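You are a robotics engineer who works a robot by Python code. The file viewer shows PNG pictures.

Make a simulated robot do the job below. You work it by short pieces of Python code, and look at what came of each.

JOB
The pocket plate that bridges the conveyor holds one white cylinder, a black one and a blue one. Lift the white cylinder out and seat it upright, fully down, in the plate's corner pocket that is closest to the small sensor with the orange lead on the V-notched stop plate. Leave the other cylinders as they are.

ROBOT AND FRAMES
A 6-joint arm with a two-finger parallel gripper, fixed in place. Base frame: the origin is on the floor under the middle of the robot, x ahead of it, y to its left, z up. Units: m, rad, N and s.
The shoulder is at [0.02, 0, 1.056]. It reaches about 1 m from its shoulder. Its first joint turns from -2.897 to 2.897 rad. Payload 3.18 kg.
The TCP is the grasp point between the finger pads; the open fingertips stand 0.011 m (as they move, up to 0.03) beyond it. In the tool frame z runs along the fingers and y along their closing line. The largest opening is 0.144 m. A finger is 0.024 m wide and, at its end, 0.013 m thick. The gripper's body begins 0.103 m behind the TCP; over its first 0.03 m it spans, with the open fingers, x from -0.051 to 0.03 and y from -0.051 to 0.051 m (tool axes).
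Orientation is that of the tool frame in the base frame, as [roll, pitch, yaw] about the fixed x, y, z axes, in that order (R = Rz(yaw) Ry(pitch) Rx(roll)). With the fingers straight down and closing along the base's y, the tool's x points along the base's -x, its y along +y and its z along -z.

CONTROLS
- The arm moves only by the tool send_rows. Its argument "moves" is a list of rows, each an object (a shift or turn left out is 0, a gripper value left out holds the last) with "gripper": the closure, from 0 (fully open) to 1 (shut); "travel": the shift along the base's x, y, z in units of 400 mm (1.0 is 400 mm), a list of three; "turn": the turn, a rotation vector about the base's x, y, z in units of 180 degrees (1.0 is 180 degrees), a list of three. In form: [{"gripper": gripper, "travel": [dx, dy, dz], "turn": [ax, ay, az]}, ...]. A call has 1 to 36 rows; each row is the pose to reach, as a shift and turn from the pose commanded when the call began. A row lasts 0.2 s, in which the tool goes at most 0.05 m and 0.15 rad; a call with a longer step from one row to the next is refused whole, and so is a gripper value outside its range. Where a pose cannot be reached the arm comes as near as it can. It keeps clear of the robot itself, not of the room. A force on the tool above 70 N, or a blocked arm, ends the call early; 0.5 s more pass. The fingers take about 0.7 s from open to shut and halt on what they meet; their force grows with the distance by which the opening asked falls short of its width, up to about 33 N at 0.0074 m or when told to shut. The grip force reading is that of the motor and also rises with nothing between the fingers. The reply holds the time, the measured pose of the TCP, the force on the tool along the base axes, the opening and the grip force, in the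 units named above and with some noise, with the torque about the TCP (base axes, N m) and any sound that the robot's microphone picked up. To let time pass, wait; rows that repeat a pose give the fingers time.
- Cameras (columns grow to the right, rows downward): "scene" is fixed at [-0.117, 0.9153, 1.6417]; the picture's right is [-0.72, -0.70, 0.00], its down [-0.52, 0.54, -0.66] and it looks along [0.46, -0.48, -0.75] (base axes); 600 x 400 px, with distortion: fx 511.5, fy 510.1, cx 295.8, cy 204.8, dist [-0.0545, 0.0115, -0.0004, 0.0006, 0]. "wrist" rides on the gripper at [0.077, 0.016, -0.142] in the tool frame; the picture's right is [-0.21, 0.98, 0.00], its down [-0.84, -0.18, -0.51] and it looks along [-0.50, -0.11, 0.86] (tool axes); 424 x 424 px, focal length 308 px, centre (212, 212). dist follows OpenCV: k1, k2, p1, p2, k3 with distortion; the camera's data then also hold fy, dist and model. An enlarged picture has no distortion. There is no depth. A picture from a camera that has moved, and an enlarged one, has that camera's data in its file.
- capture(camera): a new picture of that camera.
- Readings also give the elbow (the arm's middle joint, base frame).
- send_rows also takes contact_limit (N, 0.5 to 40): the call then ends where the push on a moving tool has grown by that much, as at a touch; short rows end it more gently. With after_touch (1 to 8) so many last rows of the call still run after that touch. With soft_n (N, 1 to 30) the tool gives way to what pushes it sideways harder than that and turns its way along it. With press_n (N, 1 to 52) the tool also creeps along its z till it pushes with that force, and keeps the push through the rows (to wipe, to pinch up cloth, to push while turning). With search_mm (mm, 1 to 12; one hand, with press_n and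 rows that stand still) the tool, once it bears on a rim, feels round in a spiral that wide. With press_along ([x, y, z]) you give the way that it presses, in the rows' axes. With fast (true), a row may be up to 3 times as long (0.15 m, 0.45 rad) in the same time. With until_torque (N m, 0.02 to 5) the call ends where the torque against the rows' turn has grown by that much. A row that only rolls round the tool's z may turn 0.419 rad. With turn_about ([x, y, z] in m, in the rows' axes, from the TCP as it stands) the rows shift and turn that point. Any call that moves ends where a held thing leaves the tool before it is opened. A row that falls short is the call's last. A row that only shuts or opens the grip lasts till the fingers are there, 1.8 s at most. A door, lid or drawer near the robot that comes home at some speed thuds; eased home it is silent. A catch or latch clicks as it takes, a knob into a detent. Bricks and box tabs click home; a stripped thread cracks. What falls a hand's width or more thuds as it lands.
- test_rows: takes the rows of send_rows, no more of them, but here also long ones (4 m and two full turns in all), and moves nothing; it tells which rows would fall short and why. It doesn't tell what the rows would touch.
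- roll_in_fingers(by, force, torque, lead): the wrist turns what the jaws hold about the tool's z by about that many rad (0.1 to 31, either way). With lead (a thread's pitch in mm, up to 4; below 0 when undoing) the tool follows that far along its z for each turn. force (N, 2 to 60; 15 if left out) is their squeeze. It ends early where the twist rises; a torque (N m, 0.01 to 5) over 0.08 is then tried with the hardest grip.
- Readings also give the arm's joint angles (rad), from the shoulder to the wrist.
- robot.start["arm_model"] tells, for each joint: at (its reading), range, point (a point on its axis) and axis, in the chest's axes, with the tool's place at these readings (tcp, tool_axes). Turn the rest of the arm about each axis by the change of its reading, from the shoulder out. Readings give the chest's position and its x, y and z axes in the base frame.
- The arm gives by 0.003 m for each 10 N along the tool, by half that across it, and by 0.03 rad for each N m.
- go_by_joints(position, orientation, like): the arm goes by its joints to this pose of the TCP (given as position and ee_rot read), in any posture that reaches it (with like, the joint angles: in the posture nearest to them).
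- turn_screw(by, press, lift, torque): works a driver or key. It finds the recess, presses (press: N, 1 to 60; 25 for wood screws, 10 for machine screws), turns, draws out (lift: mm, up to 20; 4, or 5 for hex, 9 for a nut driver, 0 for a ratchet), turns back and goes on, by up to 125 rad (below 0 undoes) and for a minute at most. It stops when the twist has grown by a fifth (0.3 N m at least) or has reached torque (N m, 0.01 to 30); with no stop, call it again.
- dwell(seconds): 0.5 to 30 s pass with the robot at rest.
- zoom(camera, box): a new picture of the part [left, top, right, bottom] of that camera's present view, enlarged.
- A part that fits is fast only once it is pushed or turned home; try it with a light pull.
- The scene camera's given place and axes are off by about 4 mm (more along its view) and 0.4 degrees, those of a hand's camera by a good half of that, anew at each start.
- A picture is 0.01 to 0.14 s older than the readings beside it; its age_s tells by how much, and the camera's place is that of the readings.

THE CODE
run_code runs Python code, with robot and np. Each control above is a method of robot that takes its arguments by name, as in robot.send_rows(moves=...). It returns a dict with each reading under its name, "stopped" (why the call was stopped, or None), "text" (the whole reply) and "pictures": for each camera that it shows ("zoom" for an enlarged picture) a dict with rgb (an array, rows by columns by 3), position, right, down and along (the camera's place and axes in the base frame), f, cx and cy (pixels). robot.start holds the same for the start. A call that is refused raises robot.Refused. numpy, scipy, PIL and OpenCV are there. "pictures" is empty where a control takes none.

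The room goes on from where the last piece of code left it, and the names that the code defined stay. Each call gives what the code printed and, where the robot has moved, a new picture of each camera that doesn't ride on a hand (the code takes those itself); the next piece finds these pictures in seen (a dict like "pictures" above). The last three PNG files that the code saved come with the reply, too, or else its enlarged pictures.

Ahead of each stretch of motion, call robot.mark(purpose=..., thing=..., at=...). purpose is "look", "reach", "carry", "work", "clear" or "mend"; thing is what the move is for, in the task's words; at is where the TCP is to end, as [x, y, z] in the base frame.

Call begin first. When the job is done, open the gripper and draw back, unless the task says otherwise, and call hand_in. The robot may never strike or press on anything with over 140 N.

Request:
begin()

```text
The code runs in /workdir/runs/start0.
clock: 0.0
position: [0.4347, 0.0531, 0.9561]
ee_rot: [3.141, 0.0, 3.141]
wrist_force: [0.5, 0.4, 0.6]
ft_torque: [0.01, -0.02, -0.01]
grip_width: 0.1439
gripper_force: 0.2
joint angles: [-0.131, 0.281, 0.0, 2.039, 0.0, 0.822, 0.131]
elbow: [0.1645, 0.0206, 1.4236]
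chest position: [-0.001, -0.0001, 1.0568]
chest axes: [[1.0, 0.0, 0.0], [0.0, 1.0, 0.0], [0.0, 0.0, 1.0]]
at 0 s; pictures: scene
```

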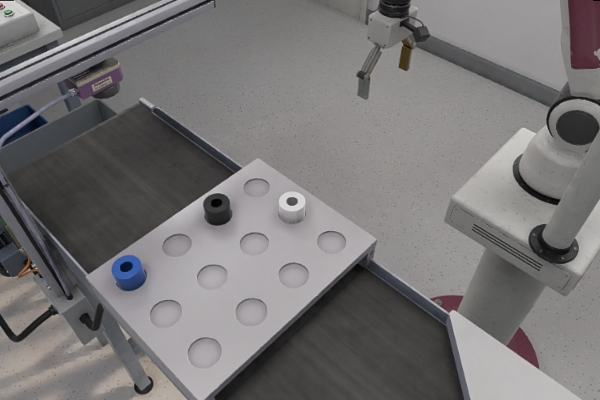

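```python
from PIL import Image
print(robot.start.keys())
print(robot.start['arm_model'])
r=robot.capture(camera='wrist'); print(r['text']); 
w0=r['pictures']['wrist']; Image.fromarray(w0['rgb']).resize((848,848),Image.LANCZOS).save('w0.png')
print({k:v for k,v in w0.items() if k!='rgb'})
r=robot.capture(camera='scene'); s0=r['pictures']['scene']; Image.fromarray(s0['rgb']).resize((1500,1000),Image.LANCZOS).save('s0.png')
print({k:v for k,v in s0.items() if k!='rgb'})
```

```text
dict_keys(['stopped', 'text', 'clock', 'position', 'ee_rot', 'wrist_force', 'ft_torque', 'grip_width', 'gripper_force', 'joint angles', 'elbow', 'chest position', 'chest axes', 'pictures', 'arm_model'])
{'at': [-0.13107, 0.2817, 0.0, 2.03785, 0.0, 0.82205, 0.13107], 'range': [[-2.86234, 2.86234], [-1.46608, 2.05949], [0.0, 0.0], [0.03491, 2.56563], [-2.86234, 2.86234], [-2.00713, 0.95993], [-3.00197, 3.00197]], 'point': [[0.02, 0.0, -0.1684], [0.02, 0.0, 0.0], [0.0525, 0.0043, 0.1134], [0.1649, 0.0191, 0.3673], [0.2689, 0.0328, 0.3221], [0.4351, 0.0547, 0.1663], [0.4351, 0.0547, 0.0963]], 'axis': [[0.0, 0.0, -1.0], [-0.1307, 0.9914, 0.0], [0.0, 0.0, 0.0], [-0.1307, 0.9914, 0.0], [0.7263, 0.0957, -0.6807], [-0.1307, 0.9914, 0.0], [0.0, 0.0, -1.0]], 'slides': [False, False, False, False, False, False, False], 'tcp': [0.4351, 0.0547, -0.0997], 'tool_axes': [[-1.0, 0.0, 0.0], [0.0, 1.0, 0.0], [0.0, 0.0, -1.0]]}
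taken
{'position': array([0.3566, 0.0712, 1.0984]), 'right': array([ 2.086e-01,  9.780e-01, -9.000e-04]), 'down': array([ 0.8425, -0.1793,  0.5081]), 'along': array([ 0.4968, -0.1067, -0.8613]), 'f': 308.0, 'cx': 212.0, 'cy': 212.0, 'age_s': 0.097}
{'position': array([-0.117 ,  0.9153,  1.6417]), 'right': array([-0.7161, -0.698 ,  0.    ]), 'down': array([-0.522 ,  0.5355, -0.6638]), 'along': array([ 0.4634, -0.4754, -0.7479]), 'f': 511.5, 'cx': 295.8, 'cy': 204.8, 'fy': 510.1, 'dist': array([-0.0545,  0.0115, -0.0004,  0.0006,  0.    ]), 'model': 'radial', 'age_s': 0.088}
at 0 s; pictures: w0.png, s0.png
```

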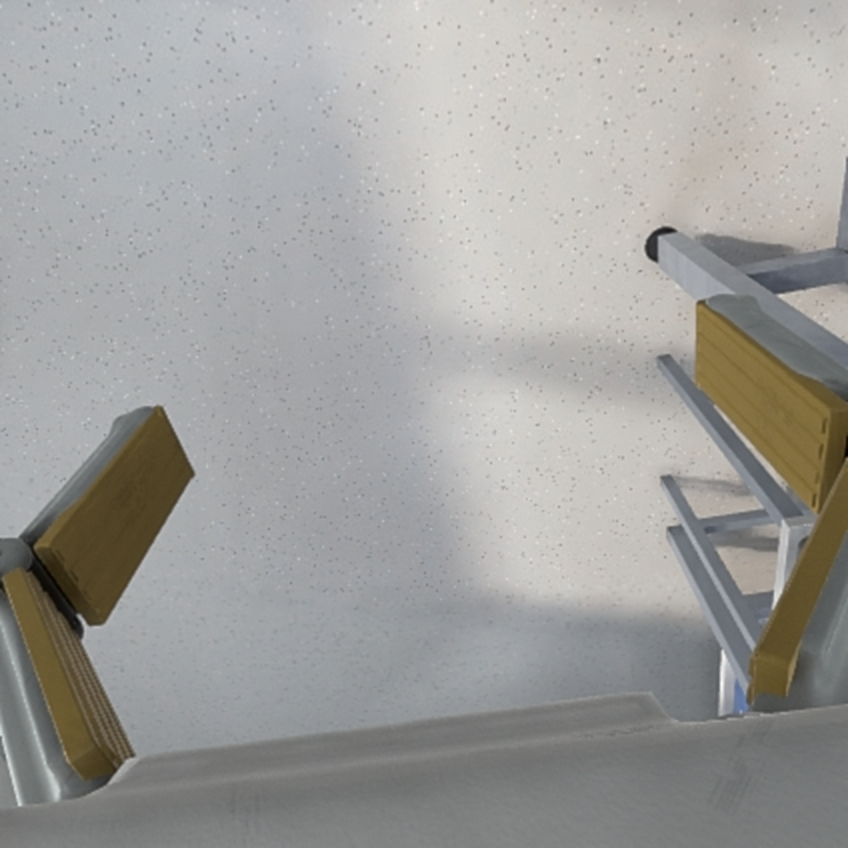

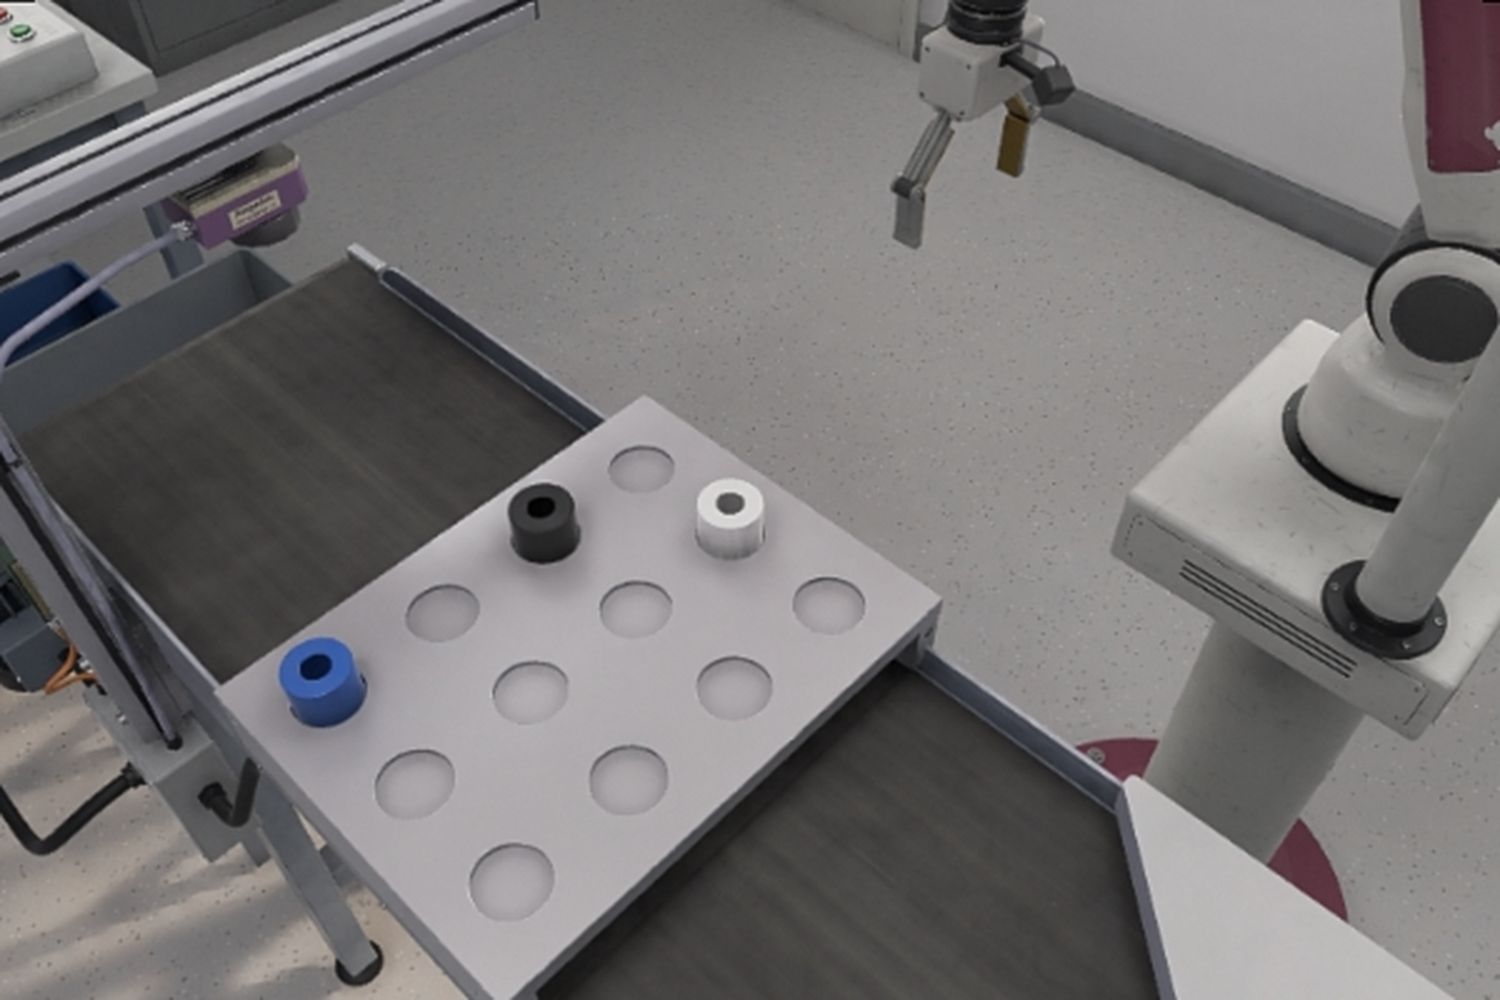

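```python
def zs(cam,box,name):
    r=robot.zoom(camera=cam,box=box); p=r['pictures']['zoom']; Image.fromarray(p['rgb']).save(name); print(p['rgb'].shape,{k:v for k,v in p.items() if k!='rgb'}); return p
z1=zs('scene',[0,200,150,350],'z1.png')
z2=zs('scene',[400,270,600,400],'z2.png')
z3=zs('scene',[0,0,240,160],'z3.png')
```

```text
(396, 600, 3) {'position': array([-0.117 ,  0.9153,  1.6417]), 'right': array([-0.7161, -0.698 ,  0.    ]), 'down': array([-0.522 ,  0.5355, -0.6638]), 'along': array([ 0.4634, -0.4754, -0.7479]), 'f': 1315.5, 'cx': 820.2, 'cy': 12.3, 'age_s': 0.088}
(396, 600, 3) {'position': array([-0.117 ,  0.9153,  1.6417]), 'right': array([-0.7161, -0.698 ,  0.    ]), 'down': array([-0.522 ,  0.5355, -0.6638]), 'along': array([ 0.4634, -0.4754, -0.7479]), 'f': 1480.3, 'cx': -302.6, 'cy': -187.8, 'age_s': 0.088}
(396, 600, 3) {'position': array([-0.117 ,  0.9153,  1.6417]), 'right': array([-0.7161, -0.698 ,  0.    ]), 'down': array([-0.522 ,  0.5355, -0.6638]), 'along': array([ 0.4634, -0.4754, -0.7479]), 'f': 1223.7, 'cx': 730.1, 'cy': 503.2, 'age_s': 0.088}
at 0 s; pictures: z1.png, z2.png, z3.png
```

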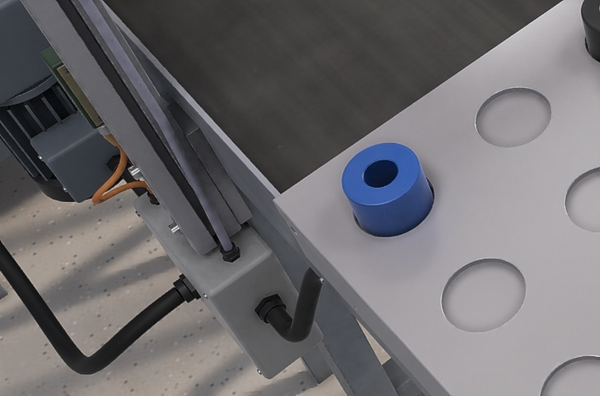

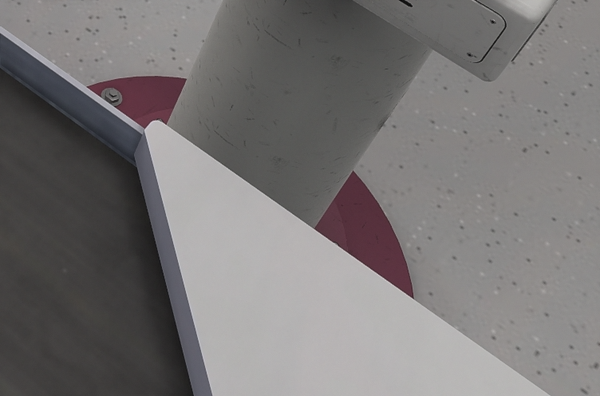

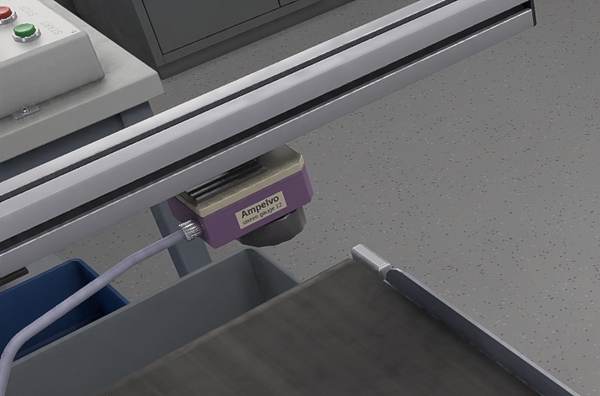

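```python
import cv2
def ray(p,u,v):
    if 'dist' in p:
        K=np.array([[p['f'],0,p['cx']],[0,p.get('fy',p['f']),p['cy']],[0,0,1]])
        x,y=cv2.undistortPoints(np.array([[[u,v]]],float),K,np.array(p['dist']))[0,0]
    else:
        x=(u-p['cx'])/p['f']; y=(v-p['cy'])/p.get('fy',p['f'])
    d=p['right']*x+p['down']*y+p['along']
    return np.array(p['position']),d/np.linalg.norm(d)
def atz(p,u,v,z):
    o,d=ray(p,u,v); return o+d*(z-o[2])/d[2]
def proj(p,X):
    X=np.atleast_2d(X)-p['position']
    x=X@p['right']/(X@p['along']); y=X@p['down']/(X@p['along'])
    if 'dist' in p:
        k1,k2,p1,p2,k3=p['dist']; r2=x*x+y*y; f=1+k1*r2+k2*r2*r2
        x,y=x*f+2*p1*x*y+p2*(r2+2*x*x), y*f+p1*(r2+2*y*y)+2*p2*x*y
    return np.c_[x*p['f']+p['cx'],y*p.get('fy',p['f'])+p['cy']]
pts={'c_far':(645,396),'c_right':(941,600),'c_left':(216,688),'p00':(641,468),'p02':(828,604),'p10':(544,540),'p11':(635,608),'p12':(734,687),'p20':(442,612),'p21':(530,691),'p22':(628,778),'p31':(414,783),'p32':(511,881),'white_top':(730,503),'stopcorner':(1130,778),'stop2':(1170,998),'stop3':(1450,998),'rail_end':(355,247),'postfoot':(160,740)}
for z in (0.75,0.85):
    print(z)
    for k,(u,v) in pts.items(): print(' ',k,atz(s0,u/2.5-.3,v/2.5-.3,z).round(3))
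z4=zs('scene',[242,170,342,237],'z4.png')
z5=zs('scene',[290,205,390,272],'z5.png')
z6=zs('scene',[150,320,270,400],'z6.png')
```

```text
0.75
  c_far [0.616 0.302 0.75 ]
  c_right [0.237 0.299 0.75 ]
  c_left [0.613 0.797 0.75 ]
  p00 [0.544 0.374 0.75 ]
  p02 [0.305 0.372 0.75 ]
  p10 [0.541 0.498 0.75 ]
  p11 [0.423 0.493 0.75 ]
  p12 [0.303 0.491 0.75 ]
  p20 [0.541 0.614 0.75 ]
  p21 [0.422 0.613 0.75 ]
  p22 [0.303 0.611 0.75 ]
  p31 [0.42  0.733 0.75 ]
  p32 [0.301 0.732 0.75 ]
  white_top [0.451 0.346 0.75 ]
  stopcorner [0.018 0.335 0.75 ]
  stop2 [-0.101  0.465  0.75 ]
  stop3 [-0.247  0.328  0.75 ]
  rail_end [1.041 0.365 0.75 ]
  postfoot [0.601 0.856 0.75 ]
0.85
  c_far [0.534 0.371 0.85 ]
  c_right [0.197 0.368 0.85 ]
  c_left [0.531 0.81  0.85 ]
  p00 [0.47  0.435 0.85 ]
  p02 [0.258 0.433 0.85 ]
  p10 [0.467 0.545 0.85 ]
  p11 [0.363 0.54  0.85 ]
  p12 [0.256 0.539 0.85 ]
  p20 [0.467 0.648 0.85 ]
  p21 [0.362 0.647 0.85 ]
  p22 [0.256 0.645 0.85 ]
  p31 [0.36  0.753 0.85 ]
  p32 [0.254 0.752 0.85 ]
  white_top [0.387 0.41  0.85 ]
  stopcorner [0.003 0.4   0.85 ]
  stop2 [-0.103  0.516  0.85 ]
  stop3 [-0.232  0.394  0.85 ]
  rail_end [0.911 0.426 0.85 ]
  postfoot [0.52  0.863 0.85 ]
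(396, 600, 3) {'position': array([-0.117 ,  0.9153,  1.6417]), 'right': array([-0.7161, -0.698 ,  0.    ]), 'down': array([-0.522 ,  0.5355, -0.6638]), 'along': array([ 0.4634, -0.4754, -0.7479]), 'f': 3009.2, 'cx': 322.3, 'cy': 205.5, 'age_s': 0.088}
(396, 600, 3) {'position': array([-0.117 ,  0.9153,  1.6417]), 'right': array([-0.7161, -0.698 ,  0.    ]), 'down': array([-0.522 ,  0.5355, -0.6638]), 'along': array([ 0.4634, -0.4754, -0.7479]), 'f': 3001.6, 'cx': 40.0, 'cy': -1.1, 'age_s': 0.088}
(396, 600, 3) {'position': array([-0.117 ,  0.9153,  1.6417]), 'right': array([-0.7161, -0.698 ,  0.    ]), 'down': array([-0.522 ,  0.5355, -0.6638]), 'along': array([ 0.4634, -0.4754, -0.7479]), 'f': 2455.1, 'cx': 716.6, 'cy': -556.3, 'age_s': 0.088}
at 0 s; pictures: z4.png, z5.png, z6.png
```

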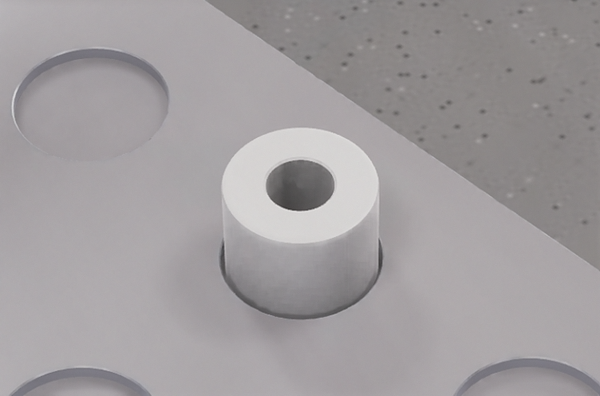

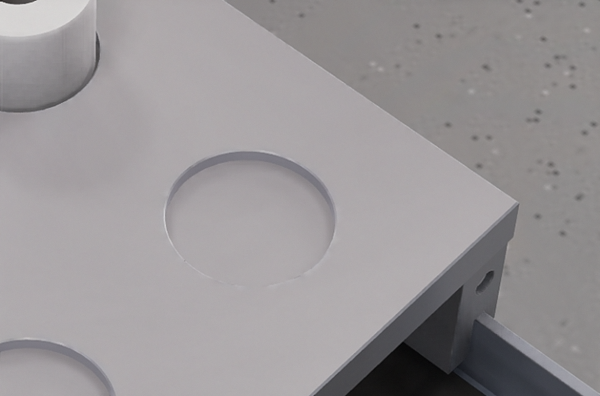

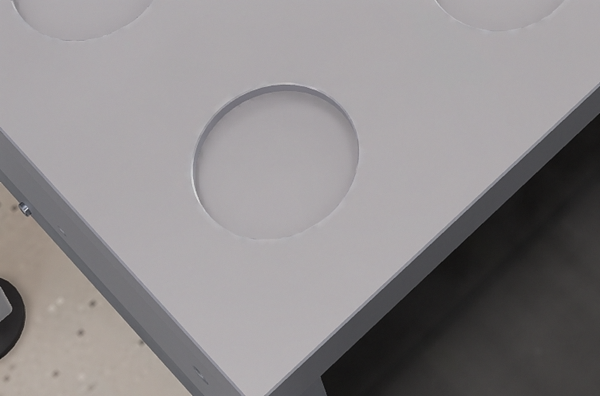

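```python
from scipy.spatial.transform import Rotation as Rot, Slerp
print('far foot',atz(s0,143,384,0.01),'near foot',atz(w0,331,122,0.01))
def atx(p,u,v,x):
    o,d=ray(p,u,v); return o+d*(x-o[0])/d[0]
for x in (0.5,0.6,0.7): print('bar end',atx(s0,214,4,x).round(3),'gauge',atx(s0,107,95,x).round(3))
R0=Rot.from_euler('xyz',[np.pi,0,np.pi])
cmd_p=np.array([0.4351,0.0547,0.9565]); cmd_p=np.array(robot.start['position']); cmd_R=R0
def rows_from(poses,grip=None):
    rows=[]
    for i,(p,R) in enumerate(poses):
        rv=(R*cmd_R.inv()).as_rotvec()
        row={'travel':[float(a) for a in (p-cmd_p)/0.4],'turn':[float(a) for a in rv/np.pi]}
        if grip is not None: row['gripper']=float(grip[i] if hasattr(grip,'__len__') else grip)
        rows.append(row)
    return rows
def ease(n):
    t=np.arange(1,n+1)/n
    return 0.5*t+0.5*(3*t*t-2*t**3)
def line(p1,R1,n):
    rv=(R1*cmd_R.inv()).as_rotvec()
    return [(cmd_p+(np.array(p1)-cmd_p)*s,Rot.from_rotvec(rv*s)*cmd_R) for s in ease(n)]
def wcam(p,R):
    M=R.as_matrix()@R0.as_matrix().T
    return {'position':p+R.apply([0.077,0.016,-0.142]),'right':M@w0['right'],'down':M@w0['down'],'along':M@w0['along'],'f':308.,'cx':212.,'cy':212.}
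def ori(th,tilt,az=None):
    az=np.radians(th-12 if az is None else az)
    ax=np.array([np.sin(az),-np.cos(az),0])
    return Rot.from_rotvec(ax*np.radians(tilt))*Rot.from_euler('z',th,degrees=True)*R0
T=np.array([[0.02,0.335,0.75],[0.02,0.77,0.75],[-0.3,0.33,0.75],[-0.3,0.77,0.75],[-0.2,0.55,0.78],[0.305,0.372,0.75],[0.425,0.373,0.79]])
for P,th,tl,az in [([0.36,0.33,1.0],150,20,150),([0.36,0.33,1.0],140,22,160),([0.35,0.33,1.02],150,16,160)]:
    R1=ori(th,tl,az); print(P,th,tl,R1.apply([0,0,1]).round(2)); print(proj(wcam(np.array(P),R1),T).round().tolist())
    print(robot.test_rows(moves=rows_from(line(P,R1,24)))['text'])
```

```text
far foot [0.70277618 0.79289634 0.01      ] near foot [0.71347831 0.41983126 0.01      ]
bar end [0.5   0.464 1.262] gauge [0.5   0.673 1.2  ]
bar end [0.6   0.391 1.2  ] gauge [0.6   0.634 1.129]
bar end [0.7   0.318 1.139] gauge [0.7   0.594 1.057]
[0.36, 0.33, 1.0] 150 20 [-0.3   0.17 -0.94]
[[330.0, 188.0], [161.0, 279.0], [390.0, 254.0], [241.0, 312.0], [290.0, 286.0], [202.0, 87.0], [113.0, 19.0]]
would fall short: row 16, 17, 18, 19, 20, 21, 22, 23, 24 (row 16: joint 5 at its end (1 is at the shoulder); short by 0.016 m and 0.14 rad; another posture of the arm reaches the last pose)
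[0.36, 0.33, 1.0] 140 22 [-0.35  0.13 -0.93]
[[332.0, 162.0], [183.0, 284.0], [407.0, 216.0], [269.0, 302.0], [312.0, 267.0], [184.0, 90.0], [83.0, 41.0]]
would fall short: row 13, 14, 15, 16, 17, 18, 19, 20, 21, 22, 23, 24 (row 13: joint 5 at its end (1 is at the shoulder); short by 0.008 m and 0.07 rad; another posture of the arm reaches the last pose)
[0.35, 0.33, 1.02] 150 16 [-0.26  0.09 -0.96]
[[317.0, 192.0], [153.0, 293.0], [381.0, 261.0], [236.0, 328.0], [284.0, 296.0], [189.0, 93.0], [104.0, 24.0]]
would fall short: row 14, 15, 16, 17, 18, 19, 20, 21, 22, 23, 24 (row 14: joint 5 at its end (1 is at the shoulder); short by 0.015 m and 0.14 rad; no clear posture reaches the last pose from here; it does with the tool turned by [0.209, -0.122, -0.07] rad about the base axes)
at 0 s; pictures: scene
```

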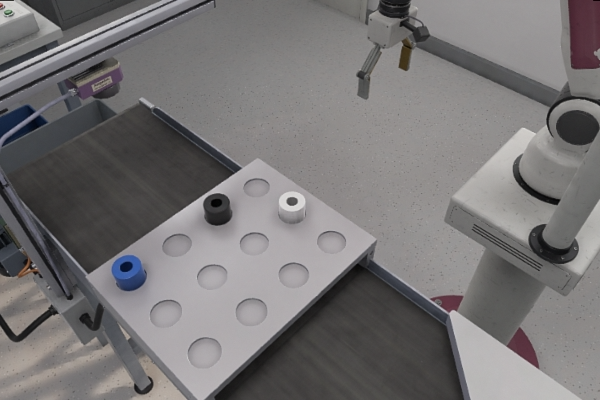

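```python
from scipy.optimize import least_squares
am=robot.start['arm_model']; CH=np.array([0,0,1.056])
def fk(q,pts=False):
    Rm=Rot.identity(); t=np.zeros(3); P=[]
    for i in range(7):
        a=np.array(am['axis'][i]); p=np.array(am['point'][i]); P.append(Rm.apply(p)+t+CH)
        if not a.any(): continue
        Ri=Rot.from_rotvec(a/np.linalg.norm(a)*(q[i]-am['at'][i]))
        t=t+Rm.apply(p-Ri.apply(p)); Rm=Rm*Ri
    out=(Rm.apply(am['tcp'])+t+CH, Rm*R0)
    return out+(np.array(P),) if pts else out
def ik(p,R,q0):
    def f(x):
        q=np.insert(x,2,0); pp,RR=fk(q); return np.r_[pp-p,0.3*(RR*R.inv()).as_rotvec()]
    s=least_squares(f,np.delete(q0,2)); return np.insert(s.x,2,0),np.linalg.norm(s.fun)
q0=np.array(am['at'])
T=np.array([[0.0,0.41,0.87],[0.0,0.80,0.87],[-0.28,0.41,0.87],[-0.28,0.80,0.87],[-0.2,0.6,0.9],[0.241,0.454,0.885],[0.343,0.455,0.92]])
for P,th,tl,az in [([0.34,0.40,1.04],140,28,115),([0.34,0.40,1.04],150,28,120),([0.33,0.37,1.06],135,30,120),([0.33,0.33,1.06],130,25,120),([0.33,0.30,1.06],120,30,135),([0.34,0.28,1.06],110,35,140),([0.34,0.25,1.05],100,38,140),([0.34,0.28,1.05],125,30,130)]:
    R1=ori(th,tl,az); q=q0
    for p,R in line(P,R1,6): q,e=ik(p,R,q)
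    print(P,th,tl,az,q.round(2),round(e,4)); print('   ',proj(wcam(np.array(P),R1),T).round().astype(int).tolist())
```

```text
[0.34, 0.4, 1.04] 140 28 115 [-0.66  0.33  0.    1.79  0.58  0.99 -2.1 ] 0.0
    [[423, 203], [236, 271], [500, 267], [316, 303], [374, 292], [272, 140], [187, 111]]
[0.34, 0.4, 1.04] 150 28 120 [-0.65  0.35  0.    1.75  0.57  1.05 -2.26] 0.0
    [[386, 224], [201, 269], [440, 289], [273, 307], [328, 301], [261, 146], [185, 105]]
[0.33, 0.37, 1.06] 135 30 120 [-0.6   0.27  0.    1.82  0.6   1.09 -2.05] 0.0
    [[397, 170], [234, 253], [484, 223], [316, 276], [366, 259], [243, 126], [156, 110]]
[0.33, 0.33, 1.06] 130 25 120 [-0.57  0.22  0.    1.87  0.5   1.09 -1.94] 0.0
    [[381, 188], [240, 279], [482, 231], [326, 296], [370, 276], [226, 162], [144, 155]]
[0.33, 0.3, 1.06] 120 30 135 [-0.47  0.27  0.    1.82  0.52  1.27 -1.84] 0.0
    [[352, 152], [245, 263], [456, 166], [329, 257], [364, 230], [203, 166], [125, 183]]
[0.34, 0.28, 1.06] 110 35 140 [-0.39  0.33  0.    1.77  0.55  1.38 -1.73] 0.0
    [[341, 123], [259, 246], [446, 112], [339, 224], [368, 193], [201, 170], [133, 204]]
[0.34, 0.25, 1.05] 100 38 140 [-0.31  0.34  0.    1.82  0.56  1.4  -1.65] 0.0
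    [[336, 111], [277, 237], [444, 75], [354, 201], [377, 168], [207, 184], [149, 230]]
[0.34, 0.28, 1.05] 125 30 130 [-0.41  0.26  0.    1.87  0.54  1.22 -2.01] 0.0
    [[351, 177], [236, 268], [449, 198], [317, 270], [354, 250], [206, 179], [130, 190]]
at 0 s; pictures: none, as the robot has not moved
```

```python
from scipy.optimize import minimize
TS=np.array([[-0.05,0.43,0.87],[-0.05,0.78,0.87],[-0.24,0.45,0.88],[-0.24,0.78,0.88],[0.241,0.454,0.885]])
Pg=np.array([0.343,0.44,0.99])
def cost(x,verbose=False):
    q=np.insert(x[:6],2,0); p,R=fk(q); Rg=ori(x[6]*57.3,18,x[6]*57.3)
    uv=proj(wcam(p,R),TS)
    pen=np.sum(np.maximum(0,uv[:,0]-400)**2+np.maximum(0,30-uv[:,0])**2+np.maximum(0,uv[:,1]-320)**2+np.maximum(0,30-uv[:,1])**2)*1e-3
    pen+=1e3*max(0,1.04-p[2])**2
    a1=(R*R0.inv()).magnitude(); a2=(Rg*R.inv()).magnitude(); L=np.linalg.norm(p-cmd_p)+np.linalg.norm(p-Pg)
    if verbose: print(q.round(2),p.round(3),'z',R.apply([0,0,1]).round(2),'y',R.apply([0,1,0]).round(2),'a',round(a1,2),round(a2,2),'L',round(L,3),'th',x[6]*57.3,uv.round().tolist())
    return pen+a1+a2+4*L
for x0 in ([-0.66,0.33,1.79,0.58,0.9,-2.1,1.6],[-0.5,0.5,1.9,1.2,0.8,-2.3,1.6],[-0.9,0.2,2.2,0.8,0.8,-1.5,1.6]):
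    s=minimize(cost,x0,bounds=[(-2,2),(-1,2),(0.1,2.5),(-2.8,2.8),(0.2,0.92),(-2.95,2.95),(0.7,1.9)]); cost(s.x,True); print(s.fun)
```

```text
[-0.56 -0.2   0.    2.39  0.48  0.92 -1.86] [0.202 0.23  1.037] z [-0.13  0.35 -0.93] y [-0.85 -0.52 -0.08] a 2.15 0.24 L 0.561 th 108.86999999999999 [[319.0, 231.0], [231.0, 308.0], [405.0, 263.0], [300.0, 321.0], [127.0, 208.0]]
4.671347725412182
[-0.8   0.55  0.    2.03 -2.15  0.92 -2.95] [0.591 0.332 1.037] z [ 0.96  0.03 -0.27] y [0.14 0.78 0.6 ] a 1.42 1.56 L 0.604 th 40.10999999999999 [[329.0, 199.0], [192.0, 322.0], [304.0, 178.0], [208.0, 271.0], [356.0, 321.0]]
5.414119285682749
[-0.56 -0.2   0.    2.39  0.48  0.92 -1.86] [0.202 0.23  1.037] z [-0.13  0.35 -0.93] y [-0.85 -0.52 -0.08] a 2.15 0.24 L 0.561 th 108.86999999999999 [[319.0, 231.0], [231.0, 308.0], [405.0, 263.0], [300.0, 321.0], [127.0, 208.0]]
4.67134772555117
at 0 s; pictures: none, as the robot has not moved
```

```python
for P,th,tl,az in [([0.27,0.33,1.02],135,28,105),([0.26,0.31,1.02],130,26,108),([0.28,0.35,1.02],140,28,110),([0.25,0.30,1.03],130,26,108),([0.28,0.34,1.015],135,28,114)]:
    R1=ori(th,tl,az); q=q0; m=0
    for p,R in line(P,R1,20): q,e=ik(p,R,q); m=max(m,q[5])
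    print(P,th,tl,az,q.round(2),round(m,3)); print('   ',proj(wcam(np.array(P),R1),np.r_[TS,T[-1:]]).round().astype(int).tolist())
    print(robot.test_rows(moves=rows_from(line(P,R1,22)))['text'])
```

```text
[0.27, 0.33, 1.02] 135 28 105 [-0.64  0.08  0.    2.2   0.66  0.79 -2.18] 0.802
    [[384, 235], [240, 288], [447, 285], [302, 314], [195, 161], [92, 141]]
every row is in reach
[0.26, 0.31, 1.02] 130 26 108 [-0.62  0.05  0.    2.22  0.61  0.82 -2.05] 0.82
    [[375, 228], [245, 293], [446, 271], [310, 314], [179, 174], [77, 166]]
every row is in reach
[0.28, 0.35, 1.02] 140 28 110 [-0.66  0.15  0.    2.11  0.65  0.84 -2.22] 0.836
    [[379, 238], [228, 285], [431, 288], [287, 312], [204, 153], [100, 124]]
every row is in reach
[0.25, 0.3, 1.03] 130 26 108 [-0.62  0.    0.    2.24  0.59  0.85 -2.04] 0.845
    [[363, 223], [239, 289], [435, 266], [304, 310], [170, 170], [69, 160]]
every row is in reach
[0.28, 0.34, 1.015] 135 28 114 [-0.63  0.17  0.    2.11  0.64  0.87 -2.15] 0.87
    [[381, 225], [238, 284], [440, 269], [299, 305], [196, 161], [91, 146]]
every row is in reach
at 0 s; pictures: scene
```

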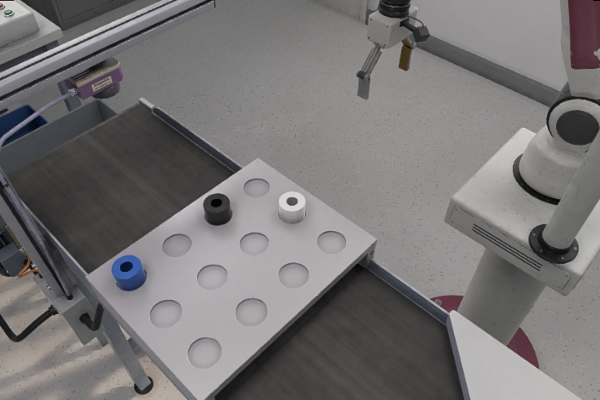

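```python
def go(poses,grip=None,**kw):
    global cmd_p,cmd_R
    r=robot.send_rows(moves=rows_from(poses,grip),**kw); print(r['text'])
    if r['stopped'] is None: cmd_p,cmd_R=np.array(poses[-1][0]),poses[-1][1]
    else: cmd_p,cmd_R=np.array(r['position']),Rot.from_euler('xyz',r['ee_rot'])
    return r
P=[0.28,0.35,1.02]; R1=ori(140,28,110)
ps=line(P,R1,22)
print(max((ps[i+1][1]*ps[i][1].inv()).magnitude() for i in range(21)))
robot.mark(purpose='reach',thing='white cylinder',at=P)
r=go(ps)
w1=robot.capture(camera='wrist')['pictures']['wrist']; Image.fromarray(w1['rgb']).resize((1060,1060),Image.LANCZOS).save('w1.png')
print({k:v for k,v in w1.items() if k!='rgb'})
```

```text
0.13982769810673876
clock: 5.0
position: [0.2813, 0.3508, 1.0201]
ee_rot: [-2.878, 0.417, -0.638]
wrist_force: [0.4, 0.2, 0.5]
ft_torque: [0.04, -0.03, -0.03]
grip_width: 0.1439
gripper_force: 0.0
joint angles: [-0.654, 0.155, 0.0, 2.101, 0.648, 0.838, -2.224]
elbow: [0.1006, 0.0568, 1.439]
joints allow a turn about the tool's z of: [5.236, -0.698]
chest position: [-0.001, -0.0001, 1.0568]
chest axes: [[1.0, 0.0, 0.0], [0.0, 1.0, 0.0], [0.0, 0.0, 1.0]]
{'position': array([0.3486, 0.2329, 1.1115]), 'right': array([-0.7991, -0.5828, -0.1476]), 'down': array([-0.4184,  0.3627,  0.8327]), 'along': array([-0.4319,  0.7271, -0.5337]), 'f': 308.0, 'cx': 212.0, 'cy': 212.0, 'age_s': 0.099}
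at 5 s; pictures: scene, w1.png
```

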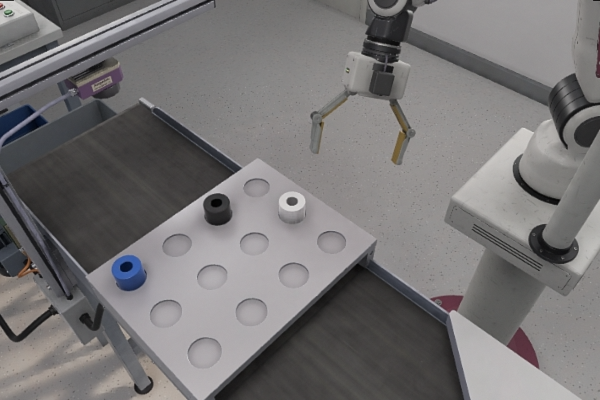

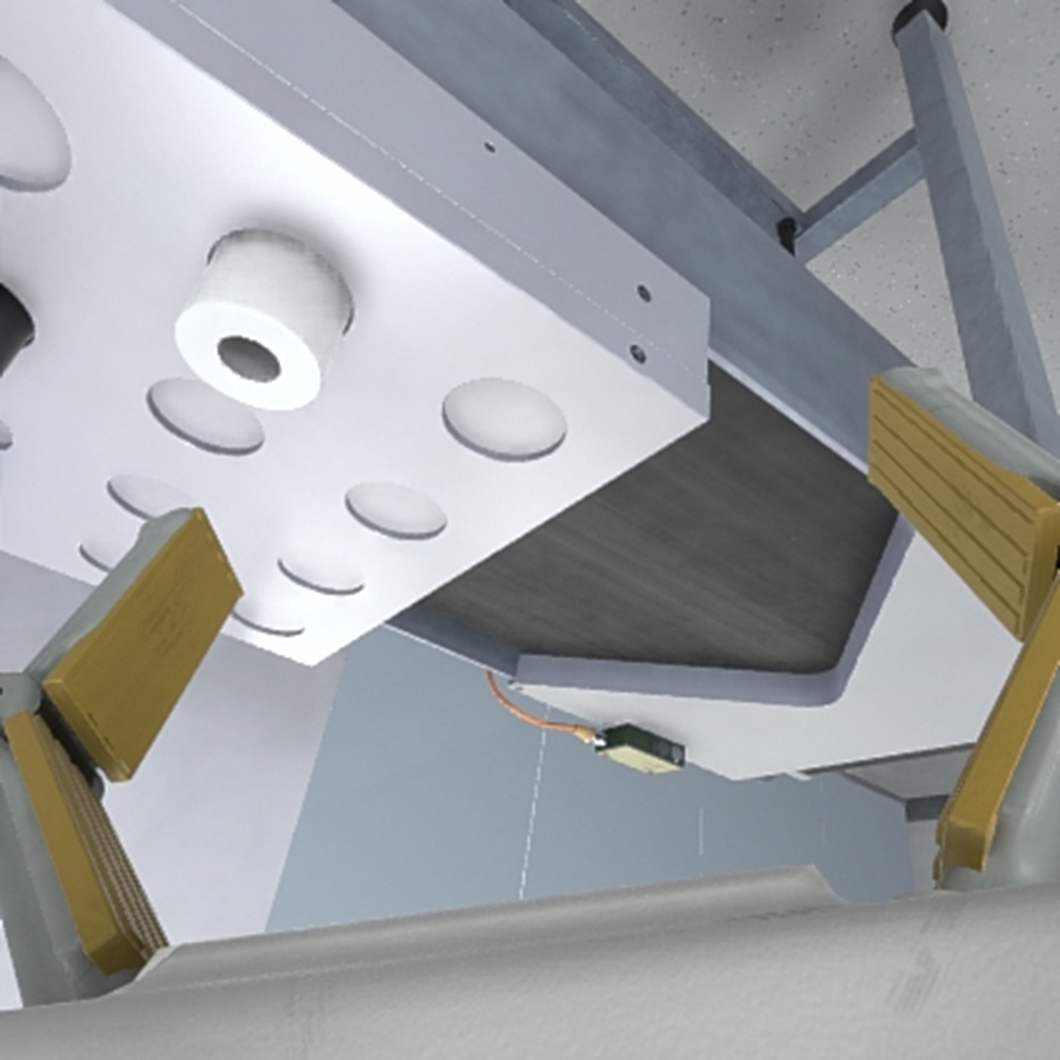

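```python
def tri(*obs):
    A=np.zeros((3,3)); b=np.zeros(3); rs=[ray(*o) for o in obs]
    for o,d in rs: M=np.eye(3)-np.outer(d,d); A+=M; b+=M@o
    X=np.linalg.solve(A,b); return X,[round(float(np.linalg.norm(np.cross(X-o,d))),4) for o,d in rs]
for n,a,b in [('white top',(730,503),(248,358)),('p02',(828,604),(504,419)),('p12',(734,687),(396,511)),('p22',(628,778),(321,572)),('p11',(635,608),(205,416)),('corner',(941,600),(709,417))]:
    print(n,tri((s0,a[0]/2.5,a[1]/2.5),(w1,b[0]/2.5,b[1]/2.5)))
print('sensor',atz(w1,640/2.5,755/2.5,0.89))
wz1=zs('wrist',[55,75,160,180],'z1.png')
wz2=zs('wrist',[80,180,190,290],'z2.png')
wz3=zs('wrist',[185,240,295,350],'z3.png')
```

```text
white top (array([0.33520431, 0.46309696, 0.93246312]), [0.0013, 0.0013])
p02 (array([0.23484504, 0.4618072 , 0.8975796 ]), [0.0002, 0.0002])
p12 (array([0.23382109, 0.56242078, 0.89842046]), [0.0012, 0.0012])
p22 (array([0.23417853, 0.66227717, 0.89809178]), [0.0016, 0.0016])
p11 (array([0.33532996, 0.56277708, 0.89711545]), [0.0017, 0.0017])
corner (array([0.17698876, 0.40033936, 0.89750442]), [0.001, 0.001])
sensor [-0.12667821  0.76614444  0.89      ]
(424, 424, 3) {'position': array([0.3486, 0.2329, 1.1115]), 'right': array([-0.7991, -0.5828, -0.1476]), 'down': array([-0.4184,  0.3627,  0.8327]), 'along': array([-0.4319,  0.7271, -0.5337]), 'f': 1243.8, 'cx': 634.0, 'cy': 553.2, 'age_s': 0.099}
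(424, 424, 3) {'position': array([0.3486, 0.2329, 1.1115]), 'right': array([-0.7991, -0.5828, -0.1476]), 'down': array([-0.4184,  0.3627,  0.8327]), 'along': array([-0.4319,  0.7271, -0.5337]), 'f': 1187.3, 'cx': 508.8, 'cy': 123.3, 'age_s': 0.099}
(424, 424, 3) {'position': array([0.3486, 0.2329, 1.1115]), 'right': array([-0.7991, -0.5828, -0.1476]), 'down': array([-0.4184,  0.3627,  0.8327]), 'along': array([-0.4319,  0.7271, -0.5337]), 'f': 1187.3, 'cx': 104.1, 'cy': -107.9, 'age_s': 0.099}
at 5 s; pictures: z1.png, z2.png, z3.png
```

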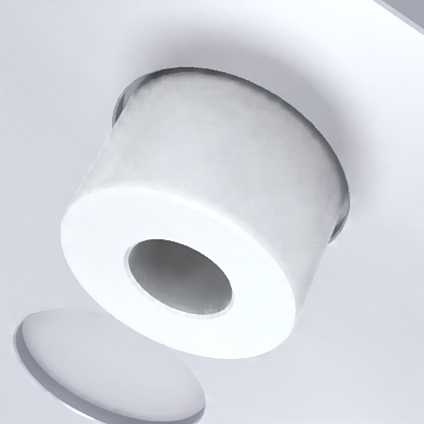

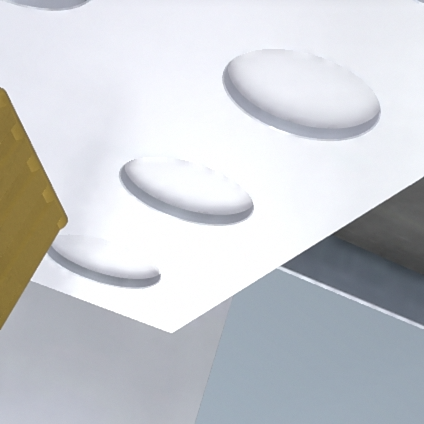

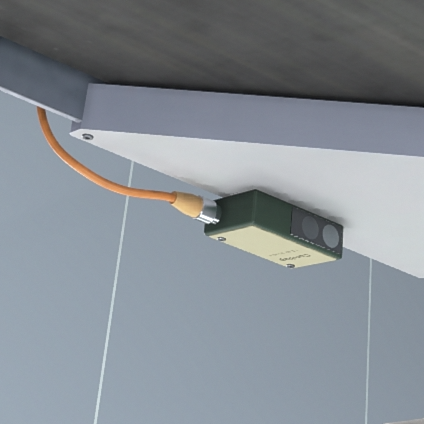

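```python
def circ(c,r,n=180):
    a=np.linspace(0,2*np.pi,n,endpoint=False); return np.c_[c[0]+r*np.cos(a),c[1]+r*np.sin(a),np.full(n,c[2])]
def overlay(p,curves,name,k=2,crop=None):
    im=np.array(Image.fromarray(p['rgb']).resize((p['rgb'].shape[1]*k,p['rgb'].shape[0]*k),Image.BICUBIC))
    cols=[(255,0,0),(0,200,0),(0,0,255),(255,0,255),(255,160,0)]
    for i,C in enumerate(curves):
        for u,v in proj(p,C)*k: cv2.circle(im,(int(u),int(v)),1,cols[i%5],-1)
    Image.fromarray(im).save(name)
def fitc(p,uv,z):
    P=np.array([atz(p,u,v,z)[:2] for u,v in uv])
    s=least_squares(lambda x:np.linalg.norm(P-x[:2],axis=1)-x[2],np.r_[P.mean(0),0.025],loss='soft_l1',f_scale=0.0003)
    return s.x.round(4),round(float(np.std(s.fun)),5)
overlay(z4,[],'z1.png',3); overlay(wz1,[],'z2.png',3); overlay(z6,[],'z3.png',3)
```

```text
at 5 s; pictures: z1.png, z2.png, z3.png
```

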